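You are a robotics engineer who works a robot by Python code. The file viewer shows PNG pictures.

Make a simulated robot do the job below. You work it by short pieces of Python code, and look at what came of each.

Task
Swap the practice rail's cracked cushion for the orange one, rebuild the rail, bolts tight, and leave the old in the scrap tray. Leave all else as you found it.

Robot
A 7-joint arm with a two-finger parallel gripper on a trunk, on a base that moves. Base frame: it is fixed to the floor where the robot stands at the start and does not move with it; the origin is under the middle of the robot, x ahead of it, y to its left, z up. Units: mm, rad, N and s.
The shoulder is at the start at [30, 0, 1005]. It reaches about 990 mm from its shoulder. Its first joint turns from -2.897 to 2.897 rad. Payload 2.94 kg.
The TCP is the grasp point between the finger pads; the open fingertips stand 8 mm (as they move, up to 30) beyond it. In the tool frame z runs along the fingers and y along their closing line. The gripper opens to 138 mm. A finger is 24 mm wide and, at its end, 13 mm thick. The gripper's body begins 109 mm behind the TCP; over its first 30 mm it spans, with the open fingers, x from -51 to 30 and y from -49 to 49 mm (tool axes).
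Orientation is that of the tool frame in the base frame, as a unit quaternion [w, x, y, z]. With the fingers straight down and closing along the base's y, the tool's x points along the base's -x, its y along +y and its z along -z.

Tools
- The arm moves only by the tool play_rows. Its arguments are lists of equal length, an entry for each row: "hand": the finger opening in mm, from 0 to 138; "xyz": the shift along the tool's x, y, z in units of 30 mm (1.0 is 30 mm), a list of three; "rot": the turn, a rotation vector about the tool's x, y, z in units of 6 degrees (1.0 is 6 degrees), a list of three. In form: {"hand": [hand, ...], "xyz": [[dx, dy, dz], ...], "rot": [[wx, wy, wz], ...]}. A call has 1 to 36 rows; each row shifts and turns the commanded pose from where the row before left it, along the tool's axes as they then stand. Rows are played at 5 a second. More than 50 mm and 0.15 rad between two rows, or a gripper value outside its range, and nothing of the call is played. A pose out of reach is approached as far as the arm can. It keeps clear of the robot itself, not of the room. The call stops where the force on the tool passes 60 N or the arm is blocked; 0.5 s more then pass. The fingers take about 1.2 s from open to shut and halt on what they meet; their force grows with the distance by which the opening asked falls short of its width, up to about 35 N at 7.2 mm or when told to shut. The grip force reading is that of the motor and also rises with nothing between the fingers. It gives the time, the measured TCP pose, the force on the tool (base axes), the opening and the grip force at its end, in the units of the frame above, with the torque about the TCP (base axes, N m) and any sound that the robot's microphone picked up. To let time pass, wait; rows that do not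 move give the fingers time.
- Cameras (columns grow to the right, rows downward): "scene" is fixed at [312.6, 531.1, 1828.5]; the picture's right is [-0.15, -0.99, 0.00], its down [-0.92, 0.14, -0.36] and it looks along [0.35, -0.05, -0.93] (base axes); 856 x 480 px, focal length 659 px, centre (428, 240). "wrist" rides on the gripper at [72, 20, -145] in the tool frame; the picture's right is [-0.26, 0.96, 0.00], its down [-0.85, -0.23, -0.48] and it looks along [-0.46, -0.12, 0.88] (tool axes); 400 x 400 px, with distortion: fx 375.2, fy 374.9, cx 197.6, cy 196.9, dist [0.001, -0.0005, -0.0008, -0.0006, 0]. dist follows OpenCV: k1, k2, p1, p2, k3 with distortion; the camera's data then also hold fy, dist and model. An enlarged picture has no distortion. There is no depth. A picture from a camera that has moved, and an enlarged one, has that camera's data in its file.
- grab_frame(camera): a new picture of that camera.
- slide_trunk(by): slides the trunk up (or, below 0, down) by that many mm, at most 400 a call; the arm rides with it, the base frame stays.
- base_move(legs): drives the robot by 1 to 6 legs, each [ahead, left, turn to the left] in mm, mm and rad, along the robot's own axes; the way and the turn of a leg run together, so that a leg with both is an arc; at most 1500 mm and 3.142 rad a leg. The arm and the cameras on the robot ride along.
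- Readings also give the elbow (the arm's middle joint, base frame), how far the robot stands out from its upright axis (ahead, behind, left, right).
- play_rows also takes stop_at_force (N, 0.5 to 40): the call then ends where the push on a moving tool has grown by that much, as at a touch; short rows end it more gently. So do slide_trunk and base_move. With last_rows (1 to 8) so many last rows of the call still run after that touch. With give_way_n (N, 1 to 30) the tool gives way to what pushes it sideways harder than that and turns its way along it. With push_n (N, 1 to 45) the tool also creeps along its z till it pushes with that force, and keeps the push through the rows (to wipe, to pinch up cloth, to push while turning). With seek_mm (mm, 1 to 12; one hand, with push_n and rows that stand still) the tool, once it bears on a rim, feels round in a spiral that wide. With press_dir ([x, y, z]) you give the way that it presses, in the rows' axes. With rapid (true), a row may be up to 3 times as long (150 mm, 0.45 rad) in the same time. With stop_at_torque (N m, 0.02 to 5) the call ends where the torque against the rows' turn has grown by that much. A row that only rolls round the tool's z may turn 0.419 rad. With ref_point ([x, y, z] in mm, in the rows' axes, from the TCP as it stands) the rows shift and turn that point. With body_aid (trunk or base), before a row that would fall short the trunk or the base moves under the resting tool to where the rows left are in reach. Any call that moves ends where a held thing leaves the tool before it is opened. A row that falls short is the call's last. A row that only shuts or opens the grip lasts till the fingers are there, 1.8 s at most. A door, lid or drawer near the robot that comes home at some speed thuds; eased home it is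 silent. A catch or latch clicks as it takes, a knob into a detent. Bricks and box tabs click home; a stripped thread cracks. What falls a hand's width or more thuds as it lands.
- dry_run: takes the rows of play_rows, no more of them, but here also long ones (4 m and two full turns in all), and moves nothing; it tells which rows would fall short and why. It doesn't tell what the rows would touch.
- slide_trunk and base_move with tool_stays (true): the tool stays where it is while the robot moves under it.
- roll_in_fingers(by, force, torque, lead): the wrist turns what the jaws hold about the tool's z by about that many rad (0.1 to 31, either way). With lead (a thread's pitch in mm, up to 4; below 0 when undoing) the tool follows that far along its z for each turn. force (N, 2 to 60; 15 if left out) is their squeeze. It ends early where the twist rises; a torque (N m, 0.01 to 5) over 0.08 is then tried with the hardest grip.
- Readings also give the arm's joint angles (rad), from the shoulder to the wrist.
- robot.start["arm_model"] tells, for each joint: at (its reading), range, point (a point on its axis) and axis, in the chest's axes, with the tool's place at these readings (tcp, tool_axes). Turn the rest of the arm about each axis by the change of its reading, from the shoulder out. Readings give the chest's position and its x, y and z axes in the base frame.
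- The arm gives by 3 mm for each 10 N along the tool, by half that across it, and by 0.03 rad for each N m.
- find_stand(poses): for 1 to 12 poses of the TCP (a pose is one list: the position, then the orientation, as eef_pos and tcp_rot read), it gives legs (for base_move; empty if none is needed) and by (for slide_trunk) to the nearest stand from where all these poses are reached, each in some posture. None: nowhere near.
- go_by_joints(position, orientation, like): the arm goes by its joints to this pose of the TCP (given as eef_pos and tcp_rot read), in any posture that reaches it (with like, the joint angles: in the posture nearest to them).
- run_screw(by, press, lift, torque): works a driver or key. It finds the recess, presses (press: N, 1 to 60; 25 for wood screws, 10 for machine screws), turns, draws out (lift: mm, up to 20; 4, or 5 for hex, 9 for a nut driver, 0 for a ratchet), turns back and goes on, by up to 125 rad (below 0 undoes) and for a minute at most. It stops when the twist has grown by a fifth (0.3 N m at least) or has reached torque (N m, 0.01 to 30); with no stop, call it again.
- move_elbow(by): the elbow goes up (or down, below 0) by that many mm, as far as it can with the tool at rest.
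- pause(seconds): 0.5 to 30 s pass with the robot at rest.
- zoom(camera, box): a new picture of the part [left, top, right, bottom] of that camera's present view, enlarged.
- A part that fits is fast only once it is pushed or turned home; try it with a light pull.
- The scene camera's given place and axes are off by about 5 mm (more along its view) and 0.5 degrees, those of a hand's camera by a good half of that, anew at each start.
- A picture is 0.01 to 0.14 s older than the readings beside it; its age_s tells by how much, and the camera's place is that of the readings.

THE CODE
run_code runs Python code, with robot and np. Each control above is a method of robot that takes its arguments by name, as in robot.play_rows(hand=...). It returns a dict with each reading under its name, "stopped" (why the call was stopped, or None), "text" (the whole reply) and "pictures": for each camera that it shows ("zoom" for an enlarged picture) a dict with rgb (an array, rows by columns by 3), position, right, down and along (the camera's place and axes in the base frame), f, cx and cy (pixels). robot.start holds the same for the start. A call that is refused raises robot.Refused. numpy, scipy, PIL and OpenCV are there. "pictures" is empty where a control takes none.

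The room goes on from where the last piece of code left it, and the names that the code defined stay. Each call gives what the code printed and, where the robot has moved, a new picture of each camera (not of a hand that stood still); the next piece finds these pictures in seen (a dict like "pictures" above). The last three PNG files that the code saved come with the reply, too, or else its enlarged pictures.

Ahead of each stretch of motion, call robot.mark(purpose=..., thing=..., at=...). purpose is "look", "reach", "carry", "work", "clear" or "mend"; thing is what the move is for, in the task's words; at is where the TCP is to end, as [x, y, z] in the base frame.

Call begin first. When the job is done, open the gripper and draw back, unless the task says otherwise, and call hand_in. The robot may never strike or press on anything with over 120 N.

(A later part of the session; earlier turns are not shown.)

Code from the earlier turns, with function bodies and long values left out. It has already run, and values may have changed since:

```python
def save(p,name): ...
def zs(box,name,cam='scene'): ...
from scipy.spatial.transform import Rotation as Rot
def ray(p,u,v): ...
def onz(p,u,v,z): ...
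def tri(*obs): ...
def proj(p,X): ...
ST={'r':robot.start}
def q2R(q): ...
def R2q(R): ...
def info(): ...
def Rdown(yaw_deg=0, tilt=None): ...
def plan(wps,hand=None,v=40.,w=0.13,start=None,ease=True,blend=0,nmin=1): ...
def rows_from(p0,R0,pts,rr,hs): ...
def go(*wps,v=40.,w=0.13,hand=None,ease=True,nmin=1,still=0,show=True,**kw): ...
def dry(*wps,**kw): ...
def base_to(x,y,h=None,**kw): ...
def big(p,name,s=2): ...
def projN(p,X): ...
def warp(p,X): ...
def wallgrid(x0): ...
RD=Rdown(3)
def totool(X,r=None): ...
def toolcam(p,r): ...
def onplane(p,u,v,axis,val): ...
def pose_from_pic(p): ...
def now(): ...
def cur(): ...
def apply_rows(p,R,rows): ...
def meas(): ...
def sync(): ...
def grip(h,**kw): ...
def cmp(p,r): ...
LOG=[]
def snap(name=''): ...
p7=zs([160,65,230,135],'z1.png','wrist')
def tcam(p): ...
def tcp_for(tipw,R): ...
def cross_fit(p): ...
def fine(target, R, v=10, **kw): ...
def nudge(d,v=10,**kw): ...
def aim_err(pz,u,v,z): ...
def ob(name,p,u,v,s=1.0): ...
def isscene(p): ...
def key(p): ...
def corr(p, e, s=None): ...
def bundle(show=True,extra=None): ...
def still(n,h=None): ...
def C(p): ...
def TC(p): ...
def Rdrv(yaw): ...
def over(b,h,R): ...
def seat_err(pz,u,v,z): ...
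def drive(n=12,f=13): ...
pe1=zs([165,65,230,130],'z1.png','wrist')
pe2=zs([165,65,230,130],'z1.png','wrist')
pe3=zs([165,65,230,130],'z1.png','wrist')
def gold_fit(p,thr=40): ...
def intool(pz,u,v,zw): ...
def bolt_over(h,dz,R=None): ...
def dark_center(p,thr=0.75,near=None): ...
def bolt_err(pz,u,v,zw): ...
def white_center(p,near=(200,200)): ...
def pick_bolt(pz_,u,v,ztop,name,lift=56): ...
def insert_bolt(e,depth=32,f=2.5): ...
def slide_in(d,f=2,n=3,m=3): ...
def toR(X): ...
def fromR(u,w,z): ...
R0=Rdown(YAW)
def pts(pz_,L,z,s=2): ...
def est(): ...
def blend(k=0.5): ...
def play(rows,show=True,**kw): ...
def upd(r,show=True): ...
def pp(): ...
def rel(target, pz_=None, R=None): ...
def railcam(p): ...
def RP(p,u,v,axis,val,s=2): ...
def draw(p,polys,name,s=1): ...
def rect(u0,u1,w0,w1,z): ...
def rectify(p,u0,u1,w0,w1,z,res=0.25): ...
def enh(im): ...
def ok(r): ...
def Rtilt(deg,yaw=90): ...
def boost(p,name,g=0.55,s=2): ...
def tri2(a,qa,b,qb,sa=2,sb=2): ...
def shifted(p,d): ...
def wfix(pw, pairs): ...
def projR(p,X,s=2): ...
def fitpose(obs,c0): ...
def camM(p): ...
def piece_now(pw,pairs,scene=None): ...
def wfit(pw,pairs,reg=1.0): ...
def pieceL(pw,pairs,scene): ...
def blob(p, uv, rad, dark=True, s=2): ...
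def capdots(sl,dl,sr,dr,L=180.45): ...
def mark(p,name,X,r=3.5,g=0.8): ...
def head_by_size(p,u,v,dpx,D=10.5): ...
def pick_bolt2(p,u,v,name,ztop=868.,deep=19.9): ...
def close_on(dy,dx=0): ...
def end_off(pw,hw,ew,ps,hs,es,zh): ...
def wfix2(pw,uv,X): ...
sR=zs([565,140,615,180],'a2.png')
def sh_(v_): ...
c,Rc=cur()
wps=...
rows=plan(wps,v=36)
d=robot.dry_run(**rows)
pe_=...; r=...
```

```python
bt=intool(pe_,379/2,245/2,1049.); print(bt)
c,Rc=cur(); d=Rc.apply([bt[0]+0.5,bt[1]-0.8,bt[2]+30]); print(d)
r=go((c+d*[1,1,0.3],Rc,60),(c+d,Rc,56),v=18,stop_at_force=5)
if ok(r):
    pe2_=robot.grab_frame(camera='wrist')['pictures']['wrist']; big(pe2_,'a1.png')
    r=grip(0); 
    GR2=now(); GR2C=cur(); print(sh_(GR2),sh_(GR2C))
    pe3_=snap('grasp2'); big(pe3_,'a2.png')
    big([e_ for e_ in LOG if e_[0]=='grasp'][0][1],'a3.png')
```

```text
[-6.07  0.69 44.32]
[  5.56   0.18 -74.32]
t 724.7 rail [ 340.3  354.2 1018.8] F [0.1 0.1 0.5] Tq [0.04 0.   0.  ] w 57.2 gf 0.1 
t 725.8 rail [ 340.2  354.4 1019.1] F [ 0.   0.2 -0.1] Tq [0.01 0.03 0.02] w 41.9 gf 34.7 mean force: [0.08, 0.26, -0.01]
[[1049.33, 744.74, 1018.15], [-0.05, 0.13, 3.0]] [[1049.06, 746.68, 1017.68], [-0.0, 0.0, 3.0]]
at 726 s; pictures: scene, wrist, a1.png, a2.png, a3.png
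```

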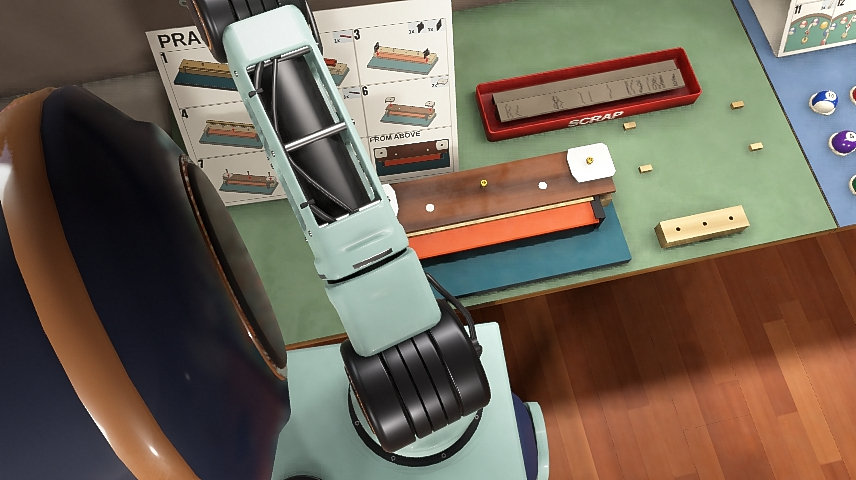

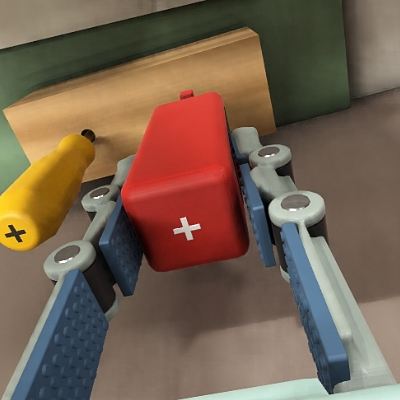

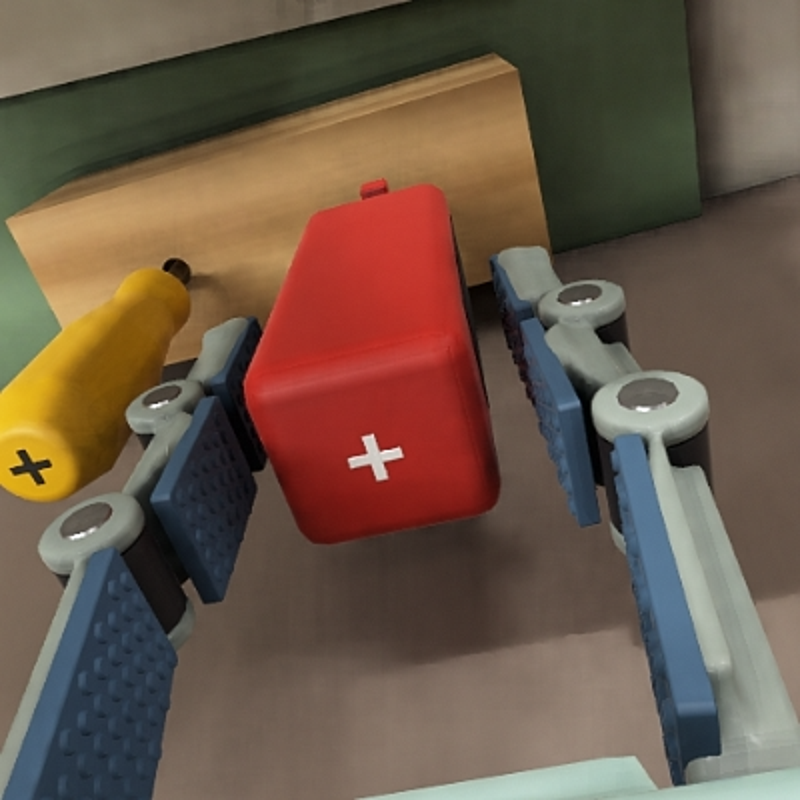

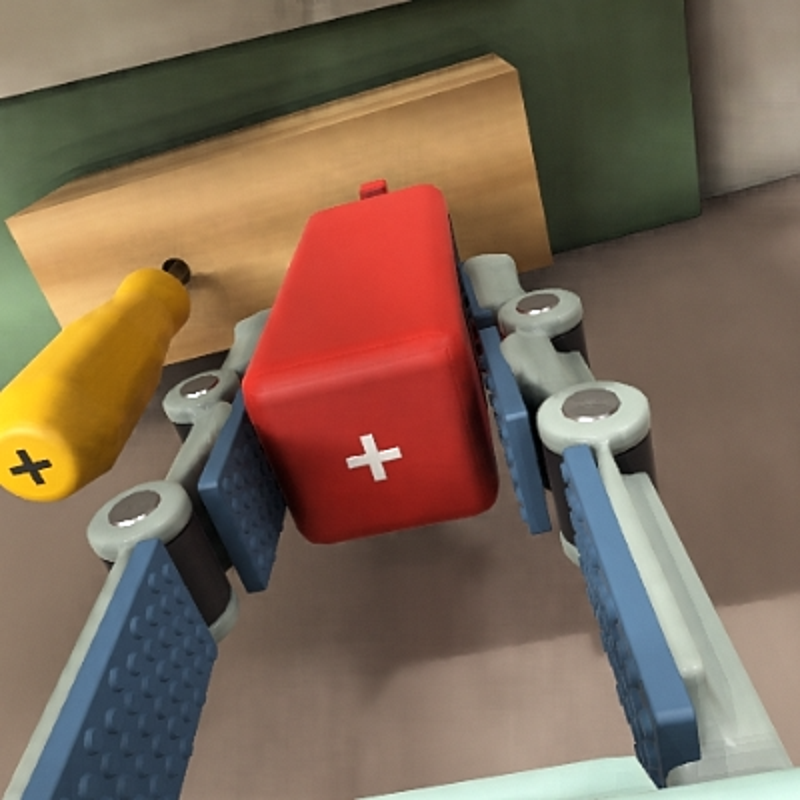

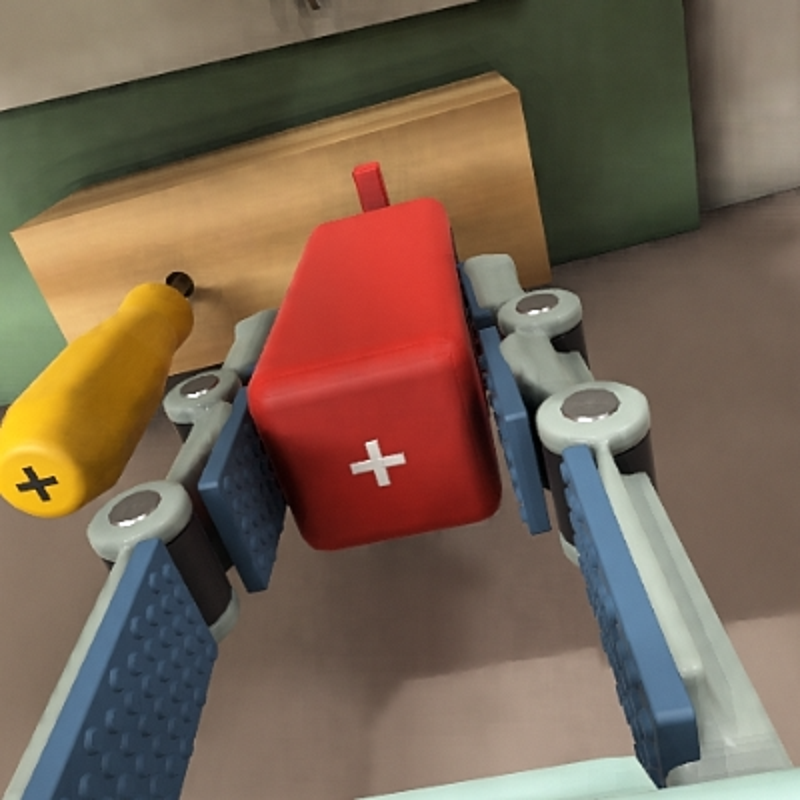

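```python
robot.mark(purpose="carry",thing="electric screwdriver",at=[545,105,897])
c,Rc=cur()
r=go((c+[0,0,25],Rc),v=8,stop_at_force=9)
if ok(r): r=go((c+[0,0,88],Rc),v=22)
pt_=zs([165,65,230,130],'a1.png','wrist'); big(pt_,'a1.png')
print(sh_(now())); big(p7,'a2.png'); print(p7['f'],pt_['f'])
```

```text
t 727.3 rail [ 342.   354.9 1042.3] F [ 0.  -0.9 -4.2] Tq [-0.1   0.11  0.01] w 41.9 gf 34.7 
t 728.7 rail [ 339.9  355.4 1104.5] F [ 0.2  0.3 -3. ] Tq [ 0.    0.01 -0.02] w 41.9 gf 34.7 
[[1048.36, 747.42, 1104.0], [-0.02, 0.17, 3.09]]
2142.8 2308.5
at 729 s; pictures: scene, wrist, a1.png, a2.png
```

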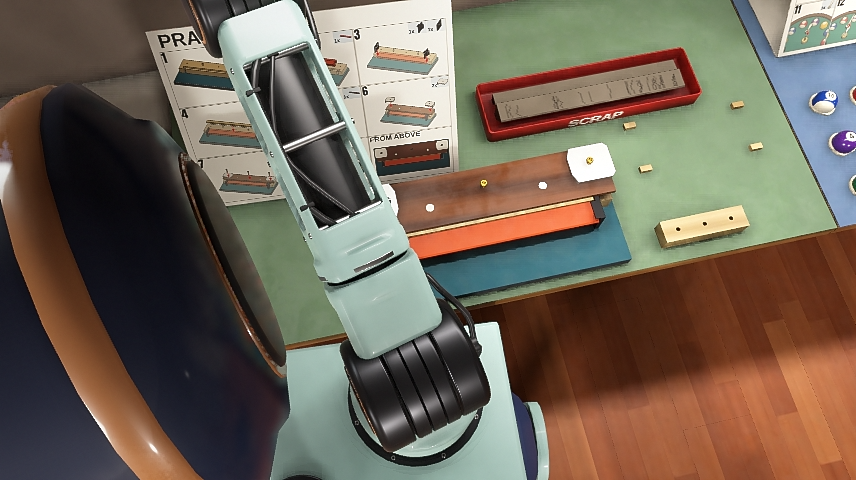

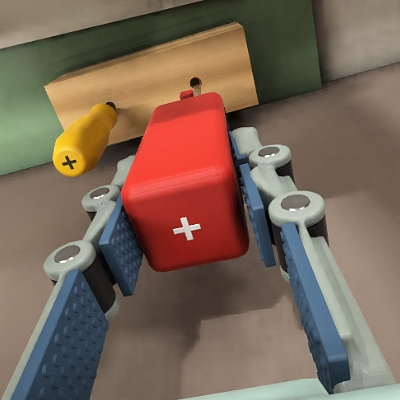

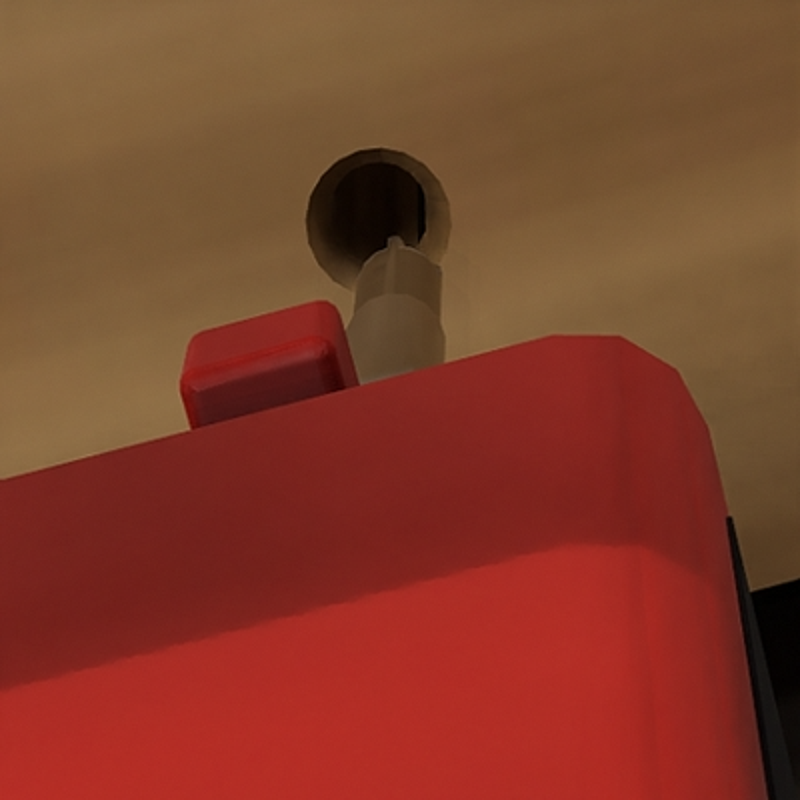

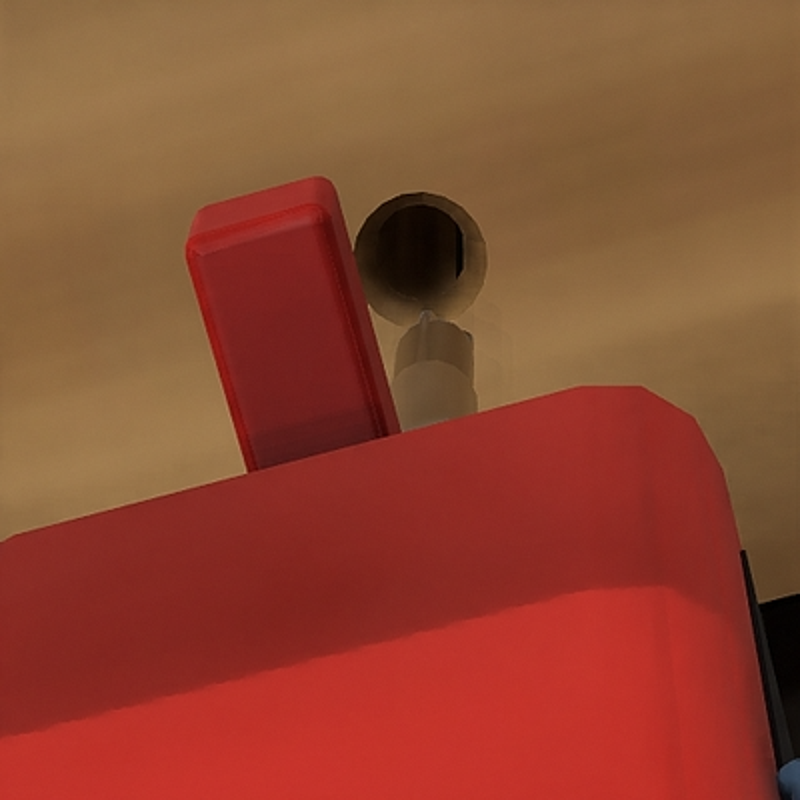

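```python
LIFT2=cur()
wps=[(np.array([1032,740,1200.]),RD),(np.array([1003,705,1290.]),RD),(np.array([975,640,1318.]),RD),(np.array([895,560,1318.]),RD),(np.array([770,400,1235.]),RD),(np.array([600,160,1140.]),RD),(np.array([540,108,1080.]),RD),(np.array([534,105,1010.]),RD)]
rows=plan(wps,v=33); print(len(rows['hand'])); d=robot.dry_run(**rows); print(d['text'])
rows2=plan(wps+[(np.array([534,105,897.]),RD),(np.array([570,107,897.]),RD)],v=48); print(len(rows2['hand']),robot.dry_run(**rows2)['text'])
```

```text
35
every row is in reach
28 every row is in reach
at 729 s; pictures: scene, wrist
```

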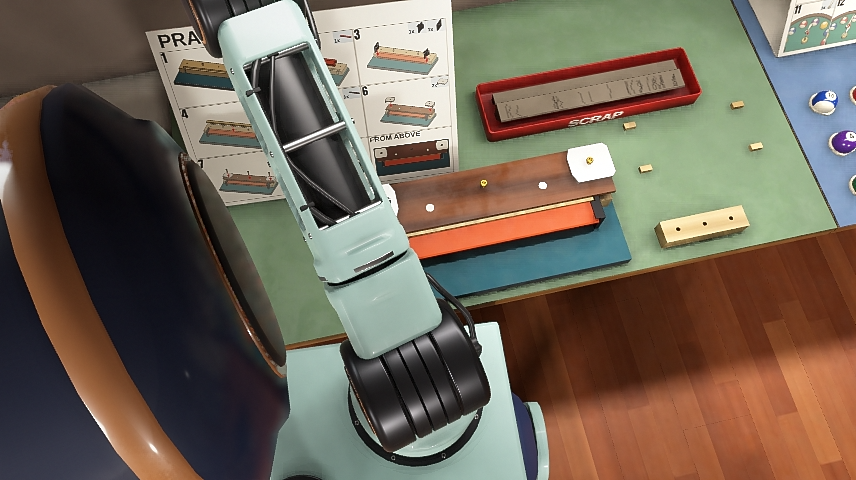

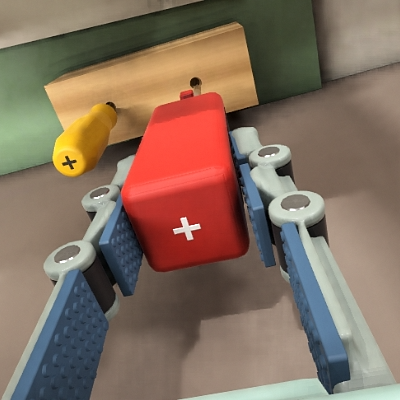

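```python
r=play(rows); pp()
pt2_=zs([165,65,230,130],'a1.png','wrist'); big(pt2_,'a1.png')
sf=zs([560,180,800,400],'a2.png'); big(sf,'a2.png')
```

```text
t 736.0 rail [-217.  -249.5 1014. ] F [ 0.3  0.1 -3.5] Tq [ 0.01 -0.01  0.03] w 41.9 gf 34.8 
  cam rail [-216.98 -248.93 1012.8 ] z [-0.0015, -0.0004, -1.0] yaw 3.04 | err [-0.25  2.27  2.8 ] [-0.0004, 0.0015, 0.0006]
at 736 s; pictures: scene, wrist, a1.png, a2.png
```

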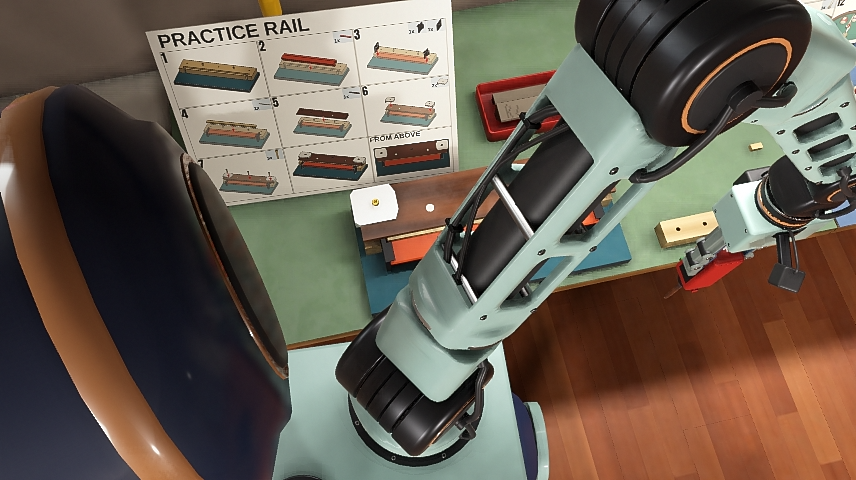

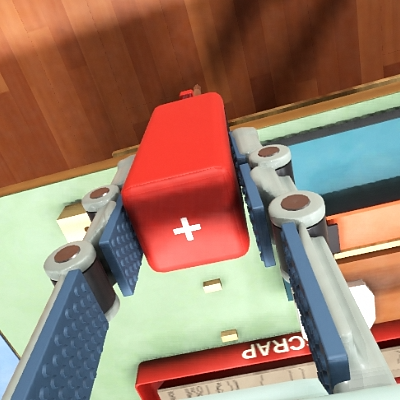

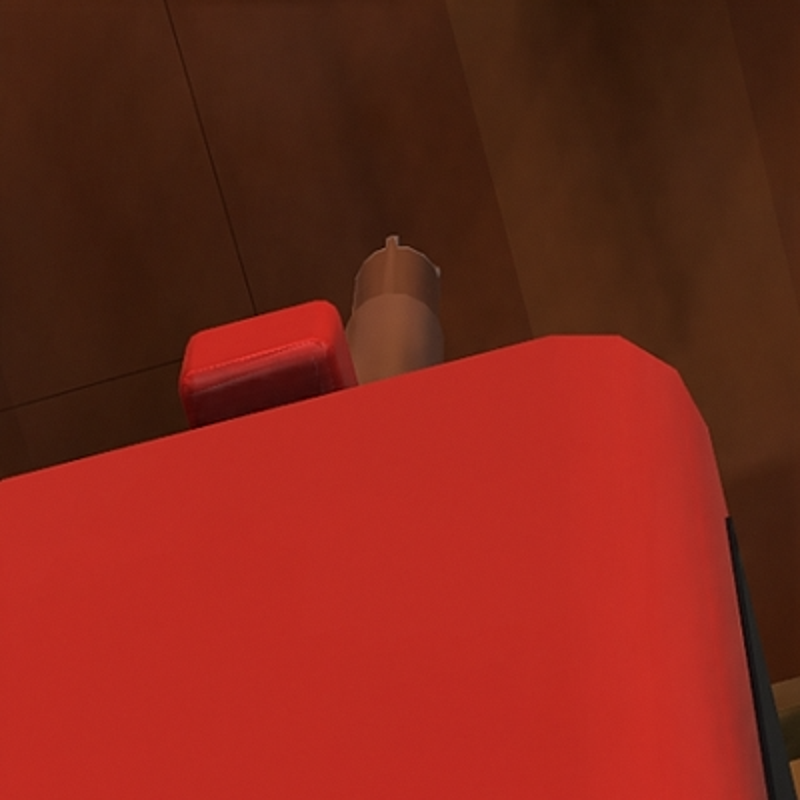

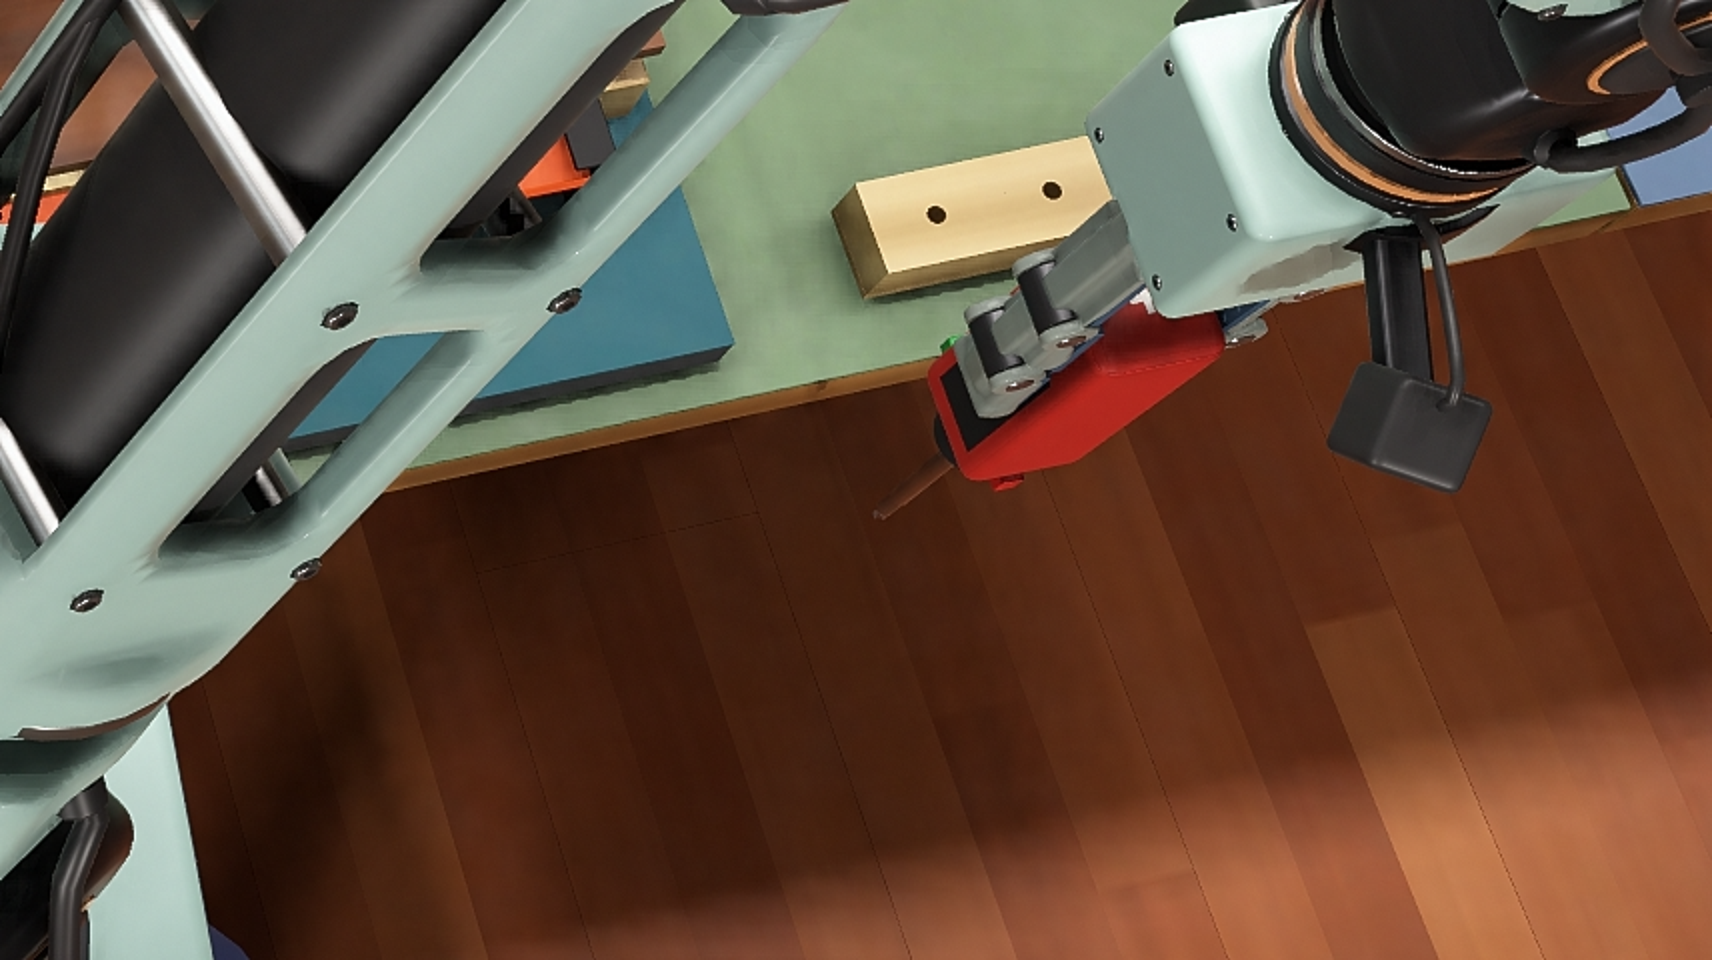

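```python
robot.mark(purpose="work",thing="electric screwdriver's direction bar",at=[566,107,896])
r=go((np.array([536,104,905.]),RD),(np.array([541,104.3,894.]),RD),v=30)
if ok(r):
    r=go((np.array([569,105.8,894.]),RD),v=2.5,ease=False,stop_at_force=7); pp()
    print([l for l in r['text'].split('\n') if 'sound' in l.lower() or 'click' in l.lower()])
pt3_=zs([165,65,230,130],'a1.png','wrist'); big(pt3_,'a1.png')
sf=zs([600,220,720,320],'a2.png'); big(sf,'a2.png')
```

```text
t 737.7 rail [-209.  -252.2  895.5] F [-0.1  0.  -3.6] Tq [0.   0.   0.01] w 41.9 gf 34.0 
t 740.6 rail [-184.7 -252.9  897.7] F [-3.1 -0.2 -1.6] Tq [0.01 0.3  0.08] w 41.9 gf 34.4 heard: click
  cam rail [-185.74 -252.73  897.07] z [-0.0098, 0.0015, -1.0] yaw 3.12 | err [-3.83 -0.25  3.07] [0.0015, 0.0098, 0.0021]
['heard: click']
at 741 s; pictures: scene, wrist, a1.png, a2.png
```

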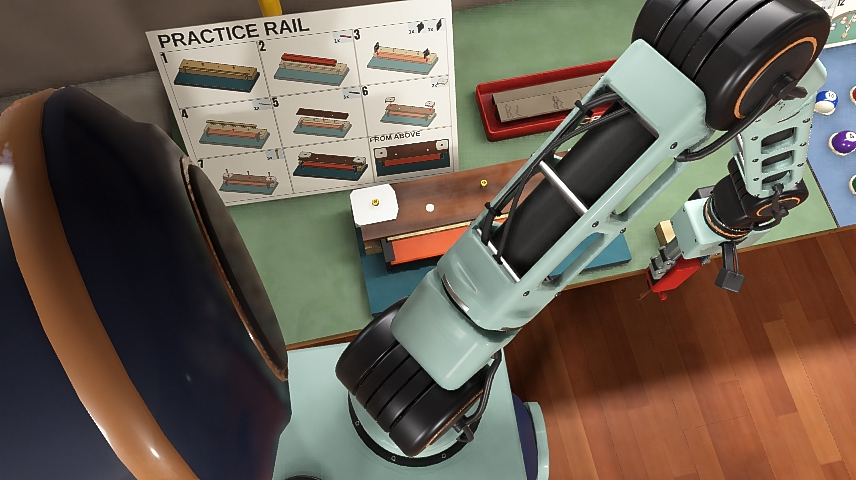

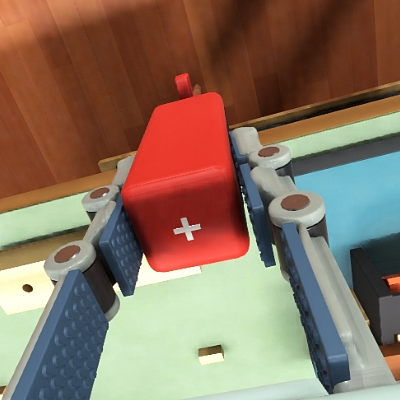

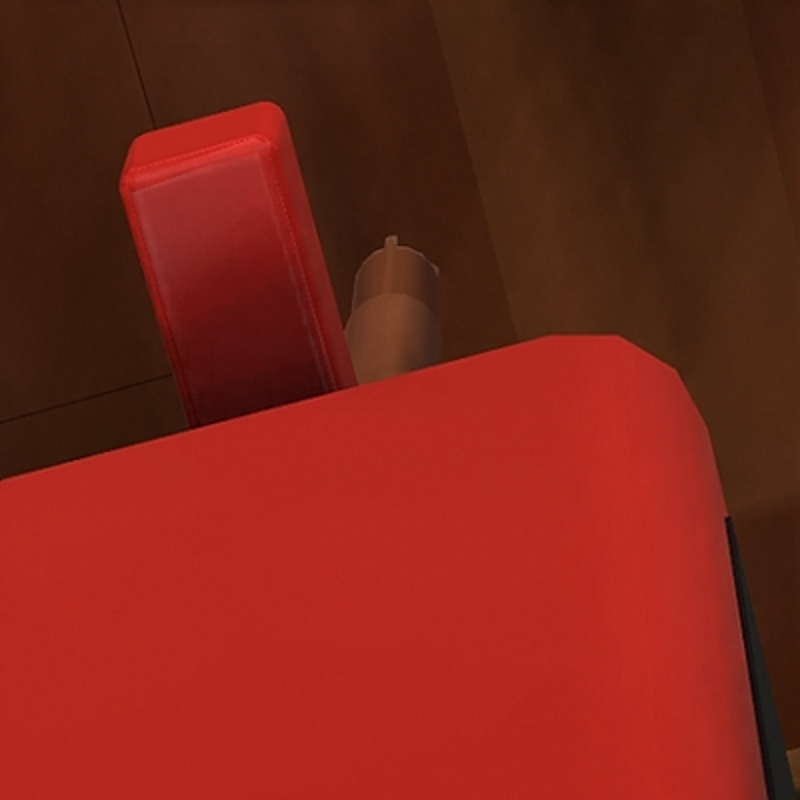

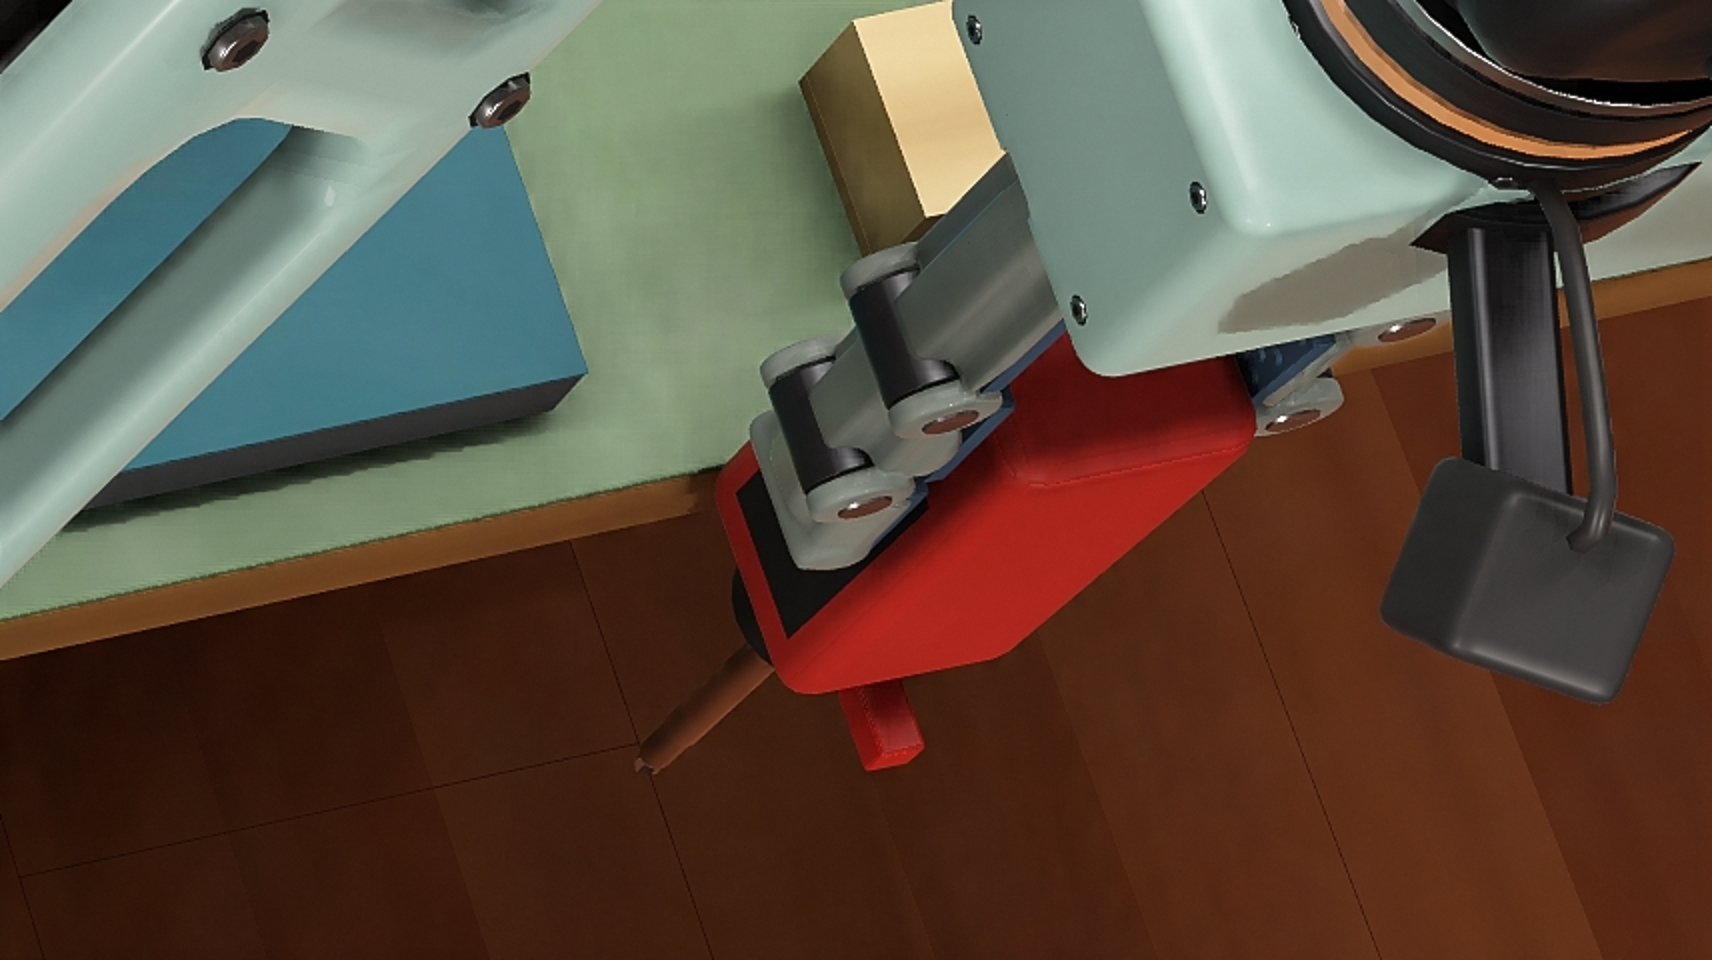

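```python
for k in ('pe1','pe2','pe3','pf1','pc6','pc7'):
    p_=globals()[k]; print(k,p_['f'],p_['cx'],p_['cy'],sh_(pose_from_pic(p_)))
print(pt3_['f'],pt3_['cx'],pt3_['cy'])
big(pe1,'a1.png'); big(pe2,'a2.png'); big(pe3,'a3.png')
def tool_at(p,u,v,zt):
    P,R=pose_from_pic(p); o,d=ray(C(p),u/2,v/2); o=R.inv().apply(o-P); d=R.inv().apply(d); return o+d*(zt-o[2])/d[2]
print(tool_at(pt3_,396,287,186),tool_at(pt3_,396,263,189))
X,e=tri2(sf,(652,757),pt3_,(396,287)); P,R=pose_from_pic(pt3_); print(R.inv().apply(fromR(*X)-P),e)
```

```text
pe1 2308.5 200.4 811.6 [[719.68, 537.83, 1108.5], [0.05, 0.55, 2.72]]
pe2 2308.5 200.4 811.6 [[720.79, 538.97, 1093.85], [0.23, 0.62, 2.71]]
pe3 2308.5 200.4 811.6 [[721.51, 539.61, 1107.9], [0.06, 0.54, 2.76]]
pf1 2308.5 200.4 811.6 [[1043.75, 746.28, 1105.48], [-0.12, 0.21, 3.01]]
pc6 2308.5 200.4 811.6 [[749.41, 202.25, 1096.76], [-0.88, 2.44, 68.89]]
pc7 2308.5 200.4 811.6 [[748.0, 202.17, 1107.57], [-0.49, 2.37, 68.81]]
2308.5 200.4 811.6
[  1.64   3.57 186.  ] [  2.63   3.82 189.  ]
[  2.71   3.82 181.74] 0.34
at 741 s; pictures: a1.png, a2.png, a3.png
```

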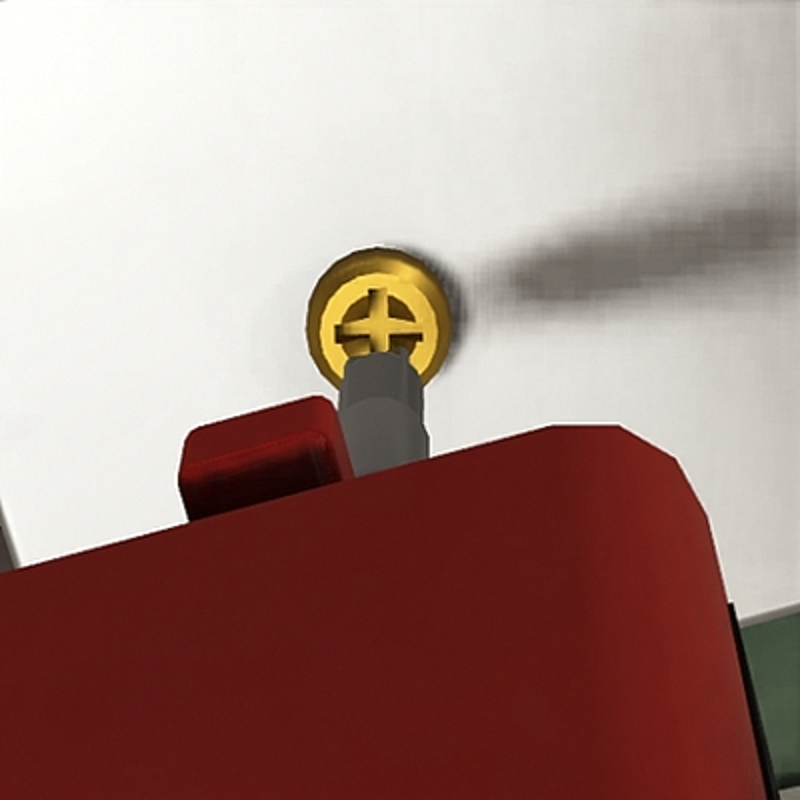

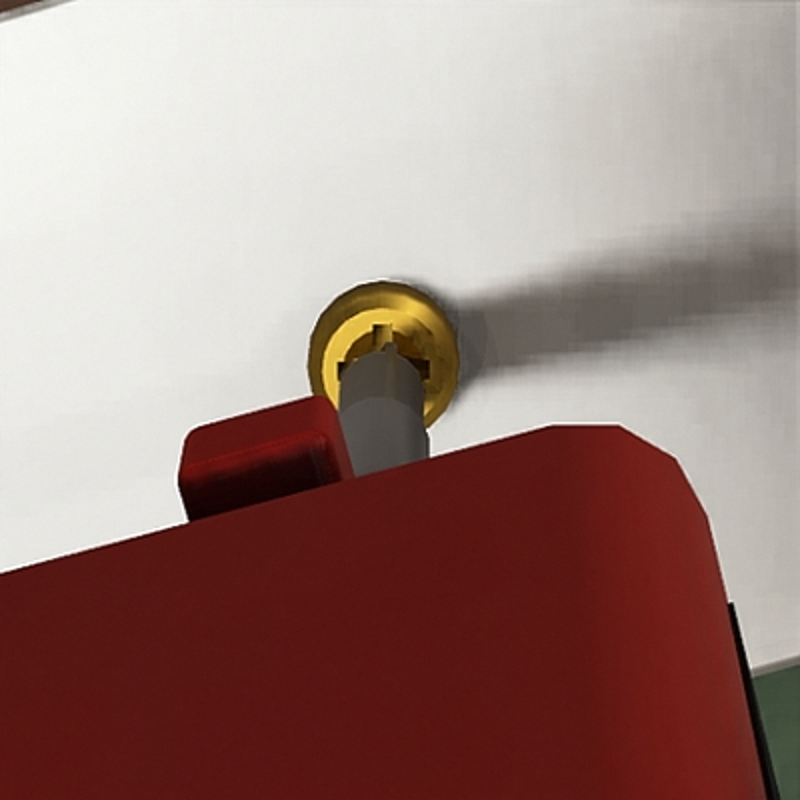

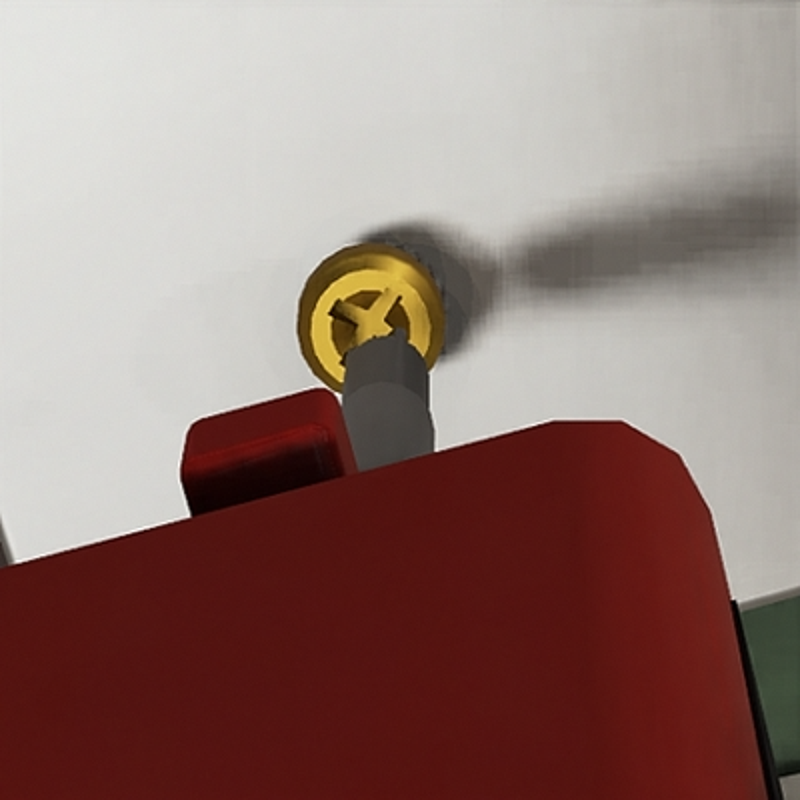

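```python
SEAT=tool_at(pt3_,397,262,188.5); TOP=tool_at(pe3_,373,457,-30.85); AX=(SEAT-TOP)/np.linalg.norm(SEAT-TOP); print(SEAT,TOP,AX.round(4).tolist())
RV=Rdrv(3); print(sh_(RV))
bR=fromR(0.3,-170.2,912.6); bM=fromR(0.1,-0.2,904.6); bL=fromR(0.2,170.3,912.6)
robot.mark(purpose="work",thing="right bolt",at=[float(x) for x in over(bR,0,RV)])
r=go((np.array([545,105,897.]),RD),(np.array([540,106,1030.]),RD),(np.array([585,128,1118.]),RV),(over(bR,28,RV)+[-25,-12,0],RV),(over(bR,11,RV)+[0,-1.5,0],RV),v=33,still=1)
pp()
qr1=zs([165,65,230,130],'a1.png','wrist'); big(qr1,'a1.png')
sr1=zs([565,140,615,180],'a2.png'); big(sr1,'a2.png')
```

```text
[  2.78   3.94 188.5 ] [  0.05  -0.09 -30.85] [0.0124, 0.0183, 0.9998]
[-1.03, -0.74, 3.0]
t 744.2 rail [  -0.1 -172.3 1115.4] F [-0.4 -0.1 -4. ] Tq [ 0.03  0.01 -0.02] w 41.9 gf 35.4 
  cam rail [   0.11 -171.08 1116.48] z [0.0162, -0.0158, -0.9997] yaw 3.07 | err [-0.59  1.06  4.31] [0.0018, -0.0028, 0.0014]
at 744 s; pictures: scene, wrist, a1.png, a2.png
```

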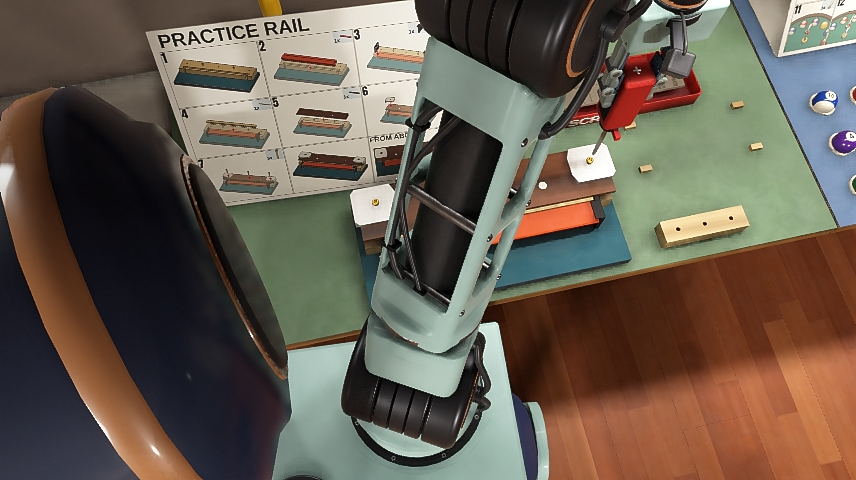

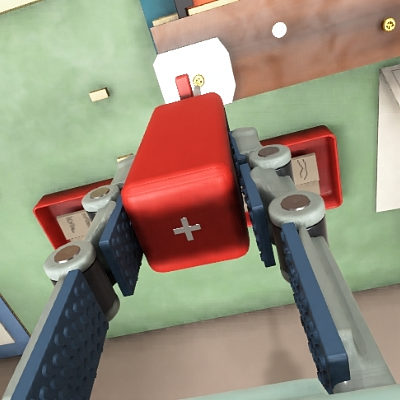

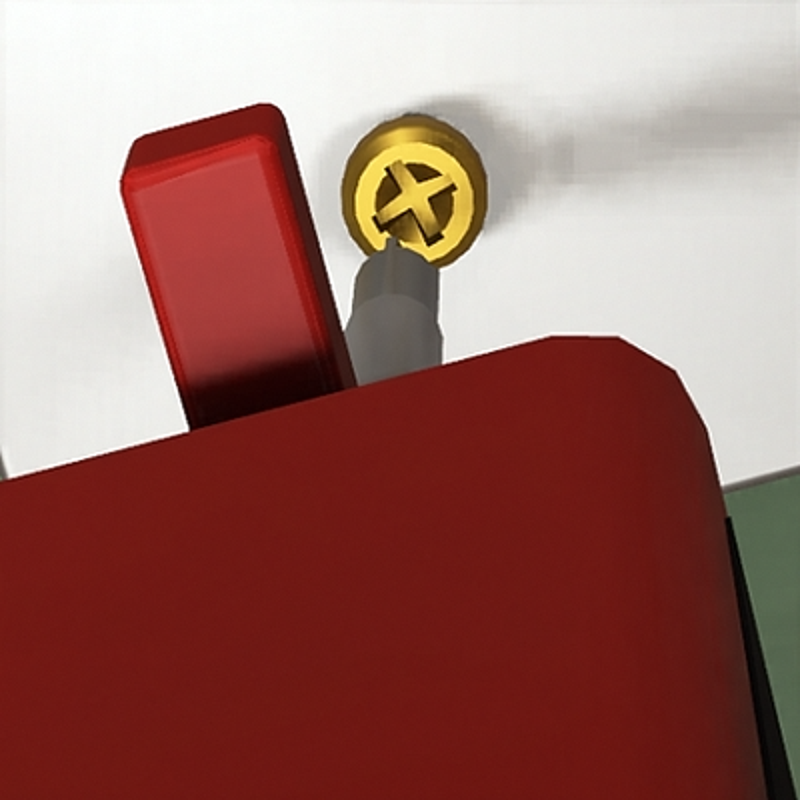

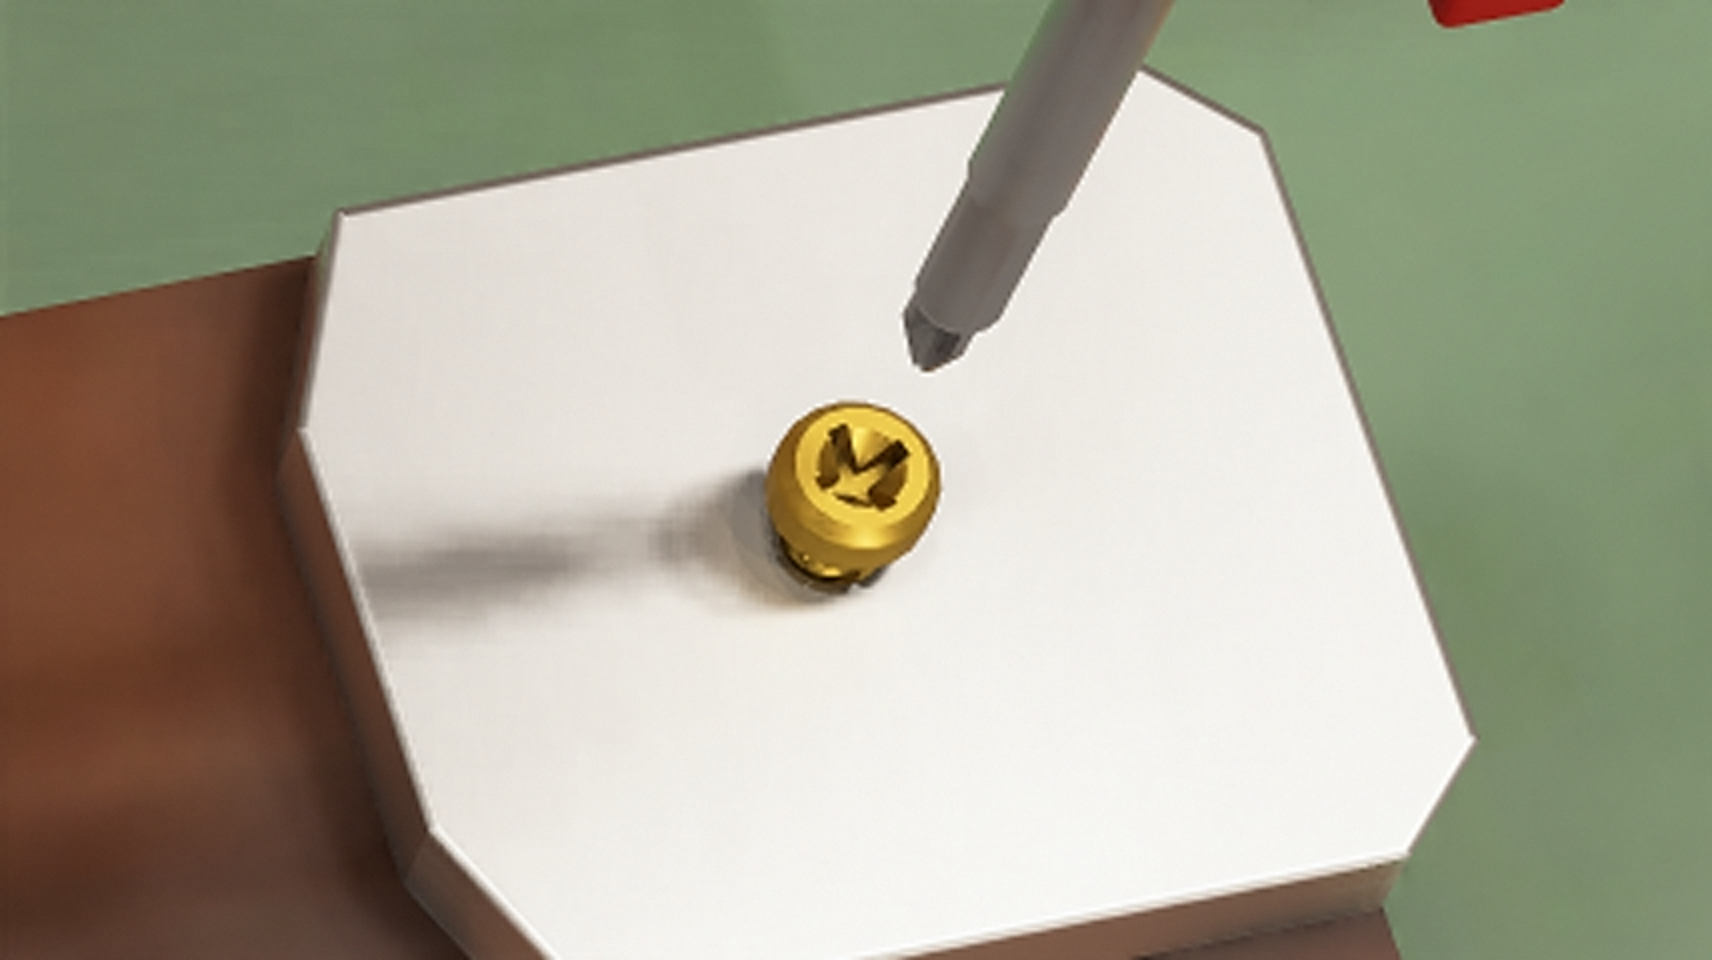

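```python
nd=end_off(qr1,(415,203),(396,287),sr1,(863,466),(958,297),912.6)
e_,b_=seat_err(qr1,415/2,203/2,912.6); print('seat err base',e_,toR(b_))
```

```text
hole [   0.32 -170.25  912.6 ] end [   1.07 -171.56  933.73] miss 0.01 need [ -0.75   1.32 -21.13]
seat err base [ -0.47   1.23 -15.32] [  -0.15 -169.03  912.6 ]
at 744 s; pictures: none, as the robot has not moved
```

```python
c=toR(cur()[0])
r=go((fromR(c[0]-0.65,c[1]+1.2,c[2]-8),RV),(fromR(c[0]-0.65,c[1]+1.2,c[2]-21),RV),v=2.5,ease=False,stop_at_force=4); pp()
qr2=zs([165,65,230,130],'a1.png','wrist'); big(qr2,'a1.png')
sr2=zs([565,140,615,180],'a2.png'); big(sr2,'a2.png')
```

```text
t 746.3 rail [  -1.9 -172.5 1100. ] F [-0.4  0.6 -1.4] Tq [ 0.05 -0.03 -0.03] w 41.9 gf 34.1 stopped in row 8: the force on the tool changed by as much as was asked
  cam rail [  -1.45 -171.19 1100.77] z [0.0182, -0.0125, -0.9998] yaw 2.91 | err [-1.41 -0.31  0.38] [0.0052, -0.0049, -0.0013]
at 746 s; pictures: scene, wrist, a1.png, a2.png
```

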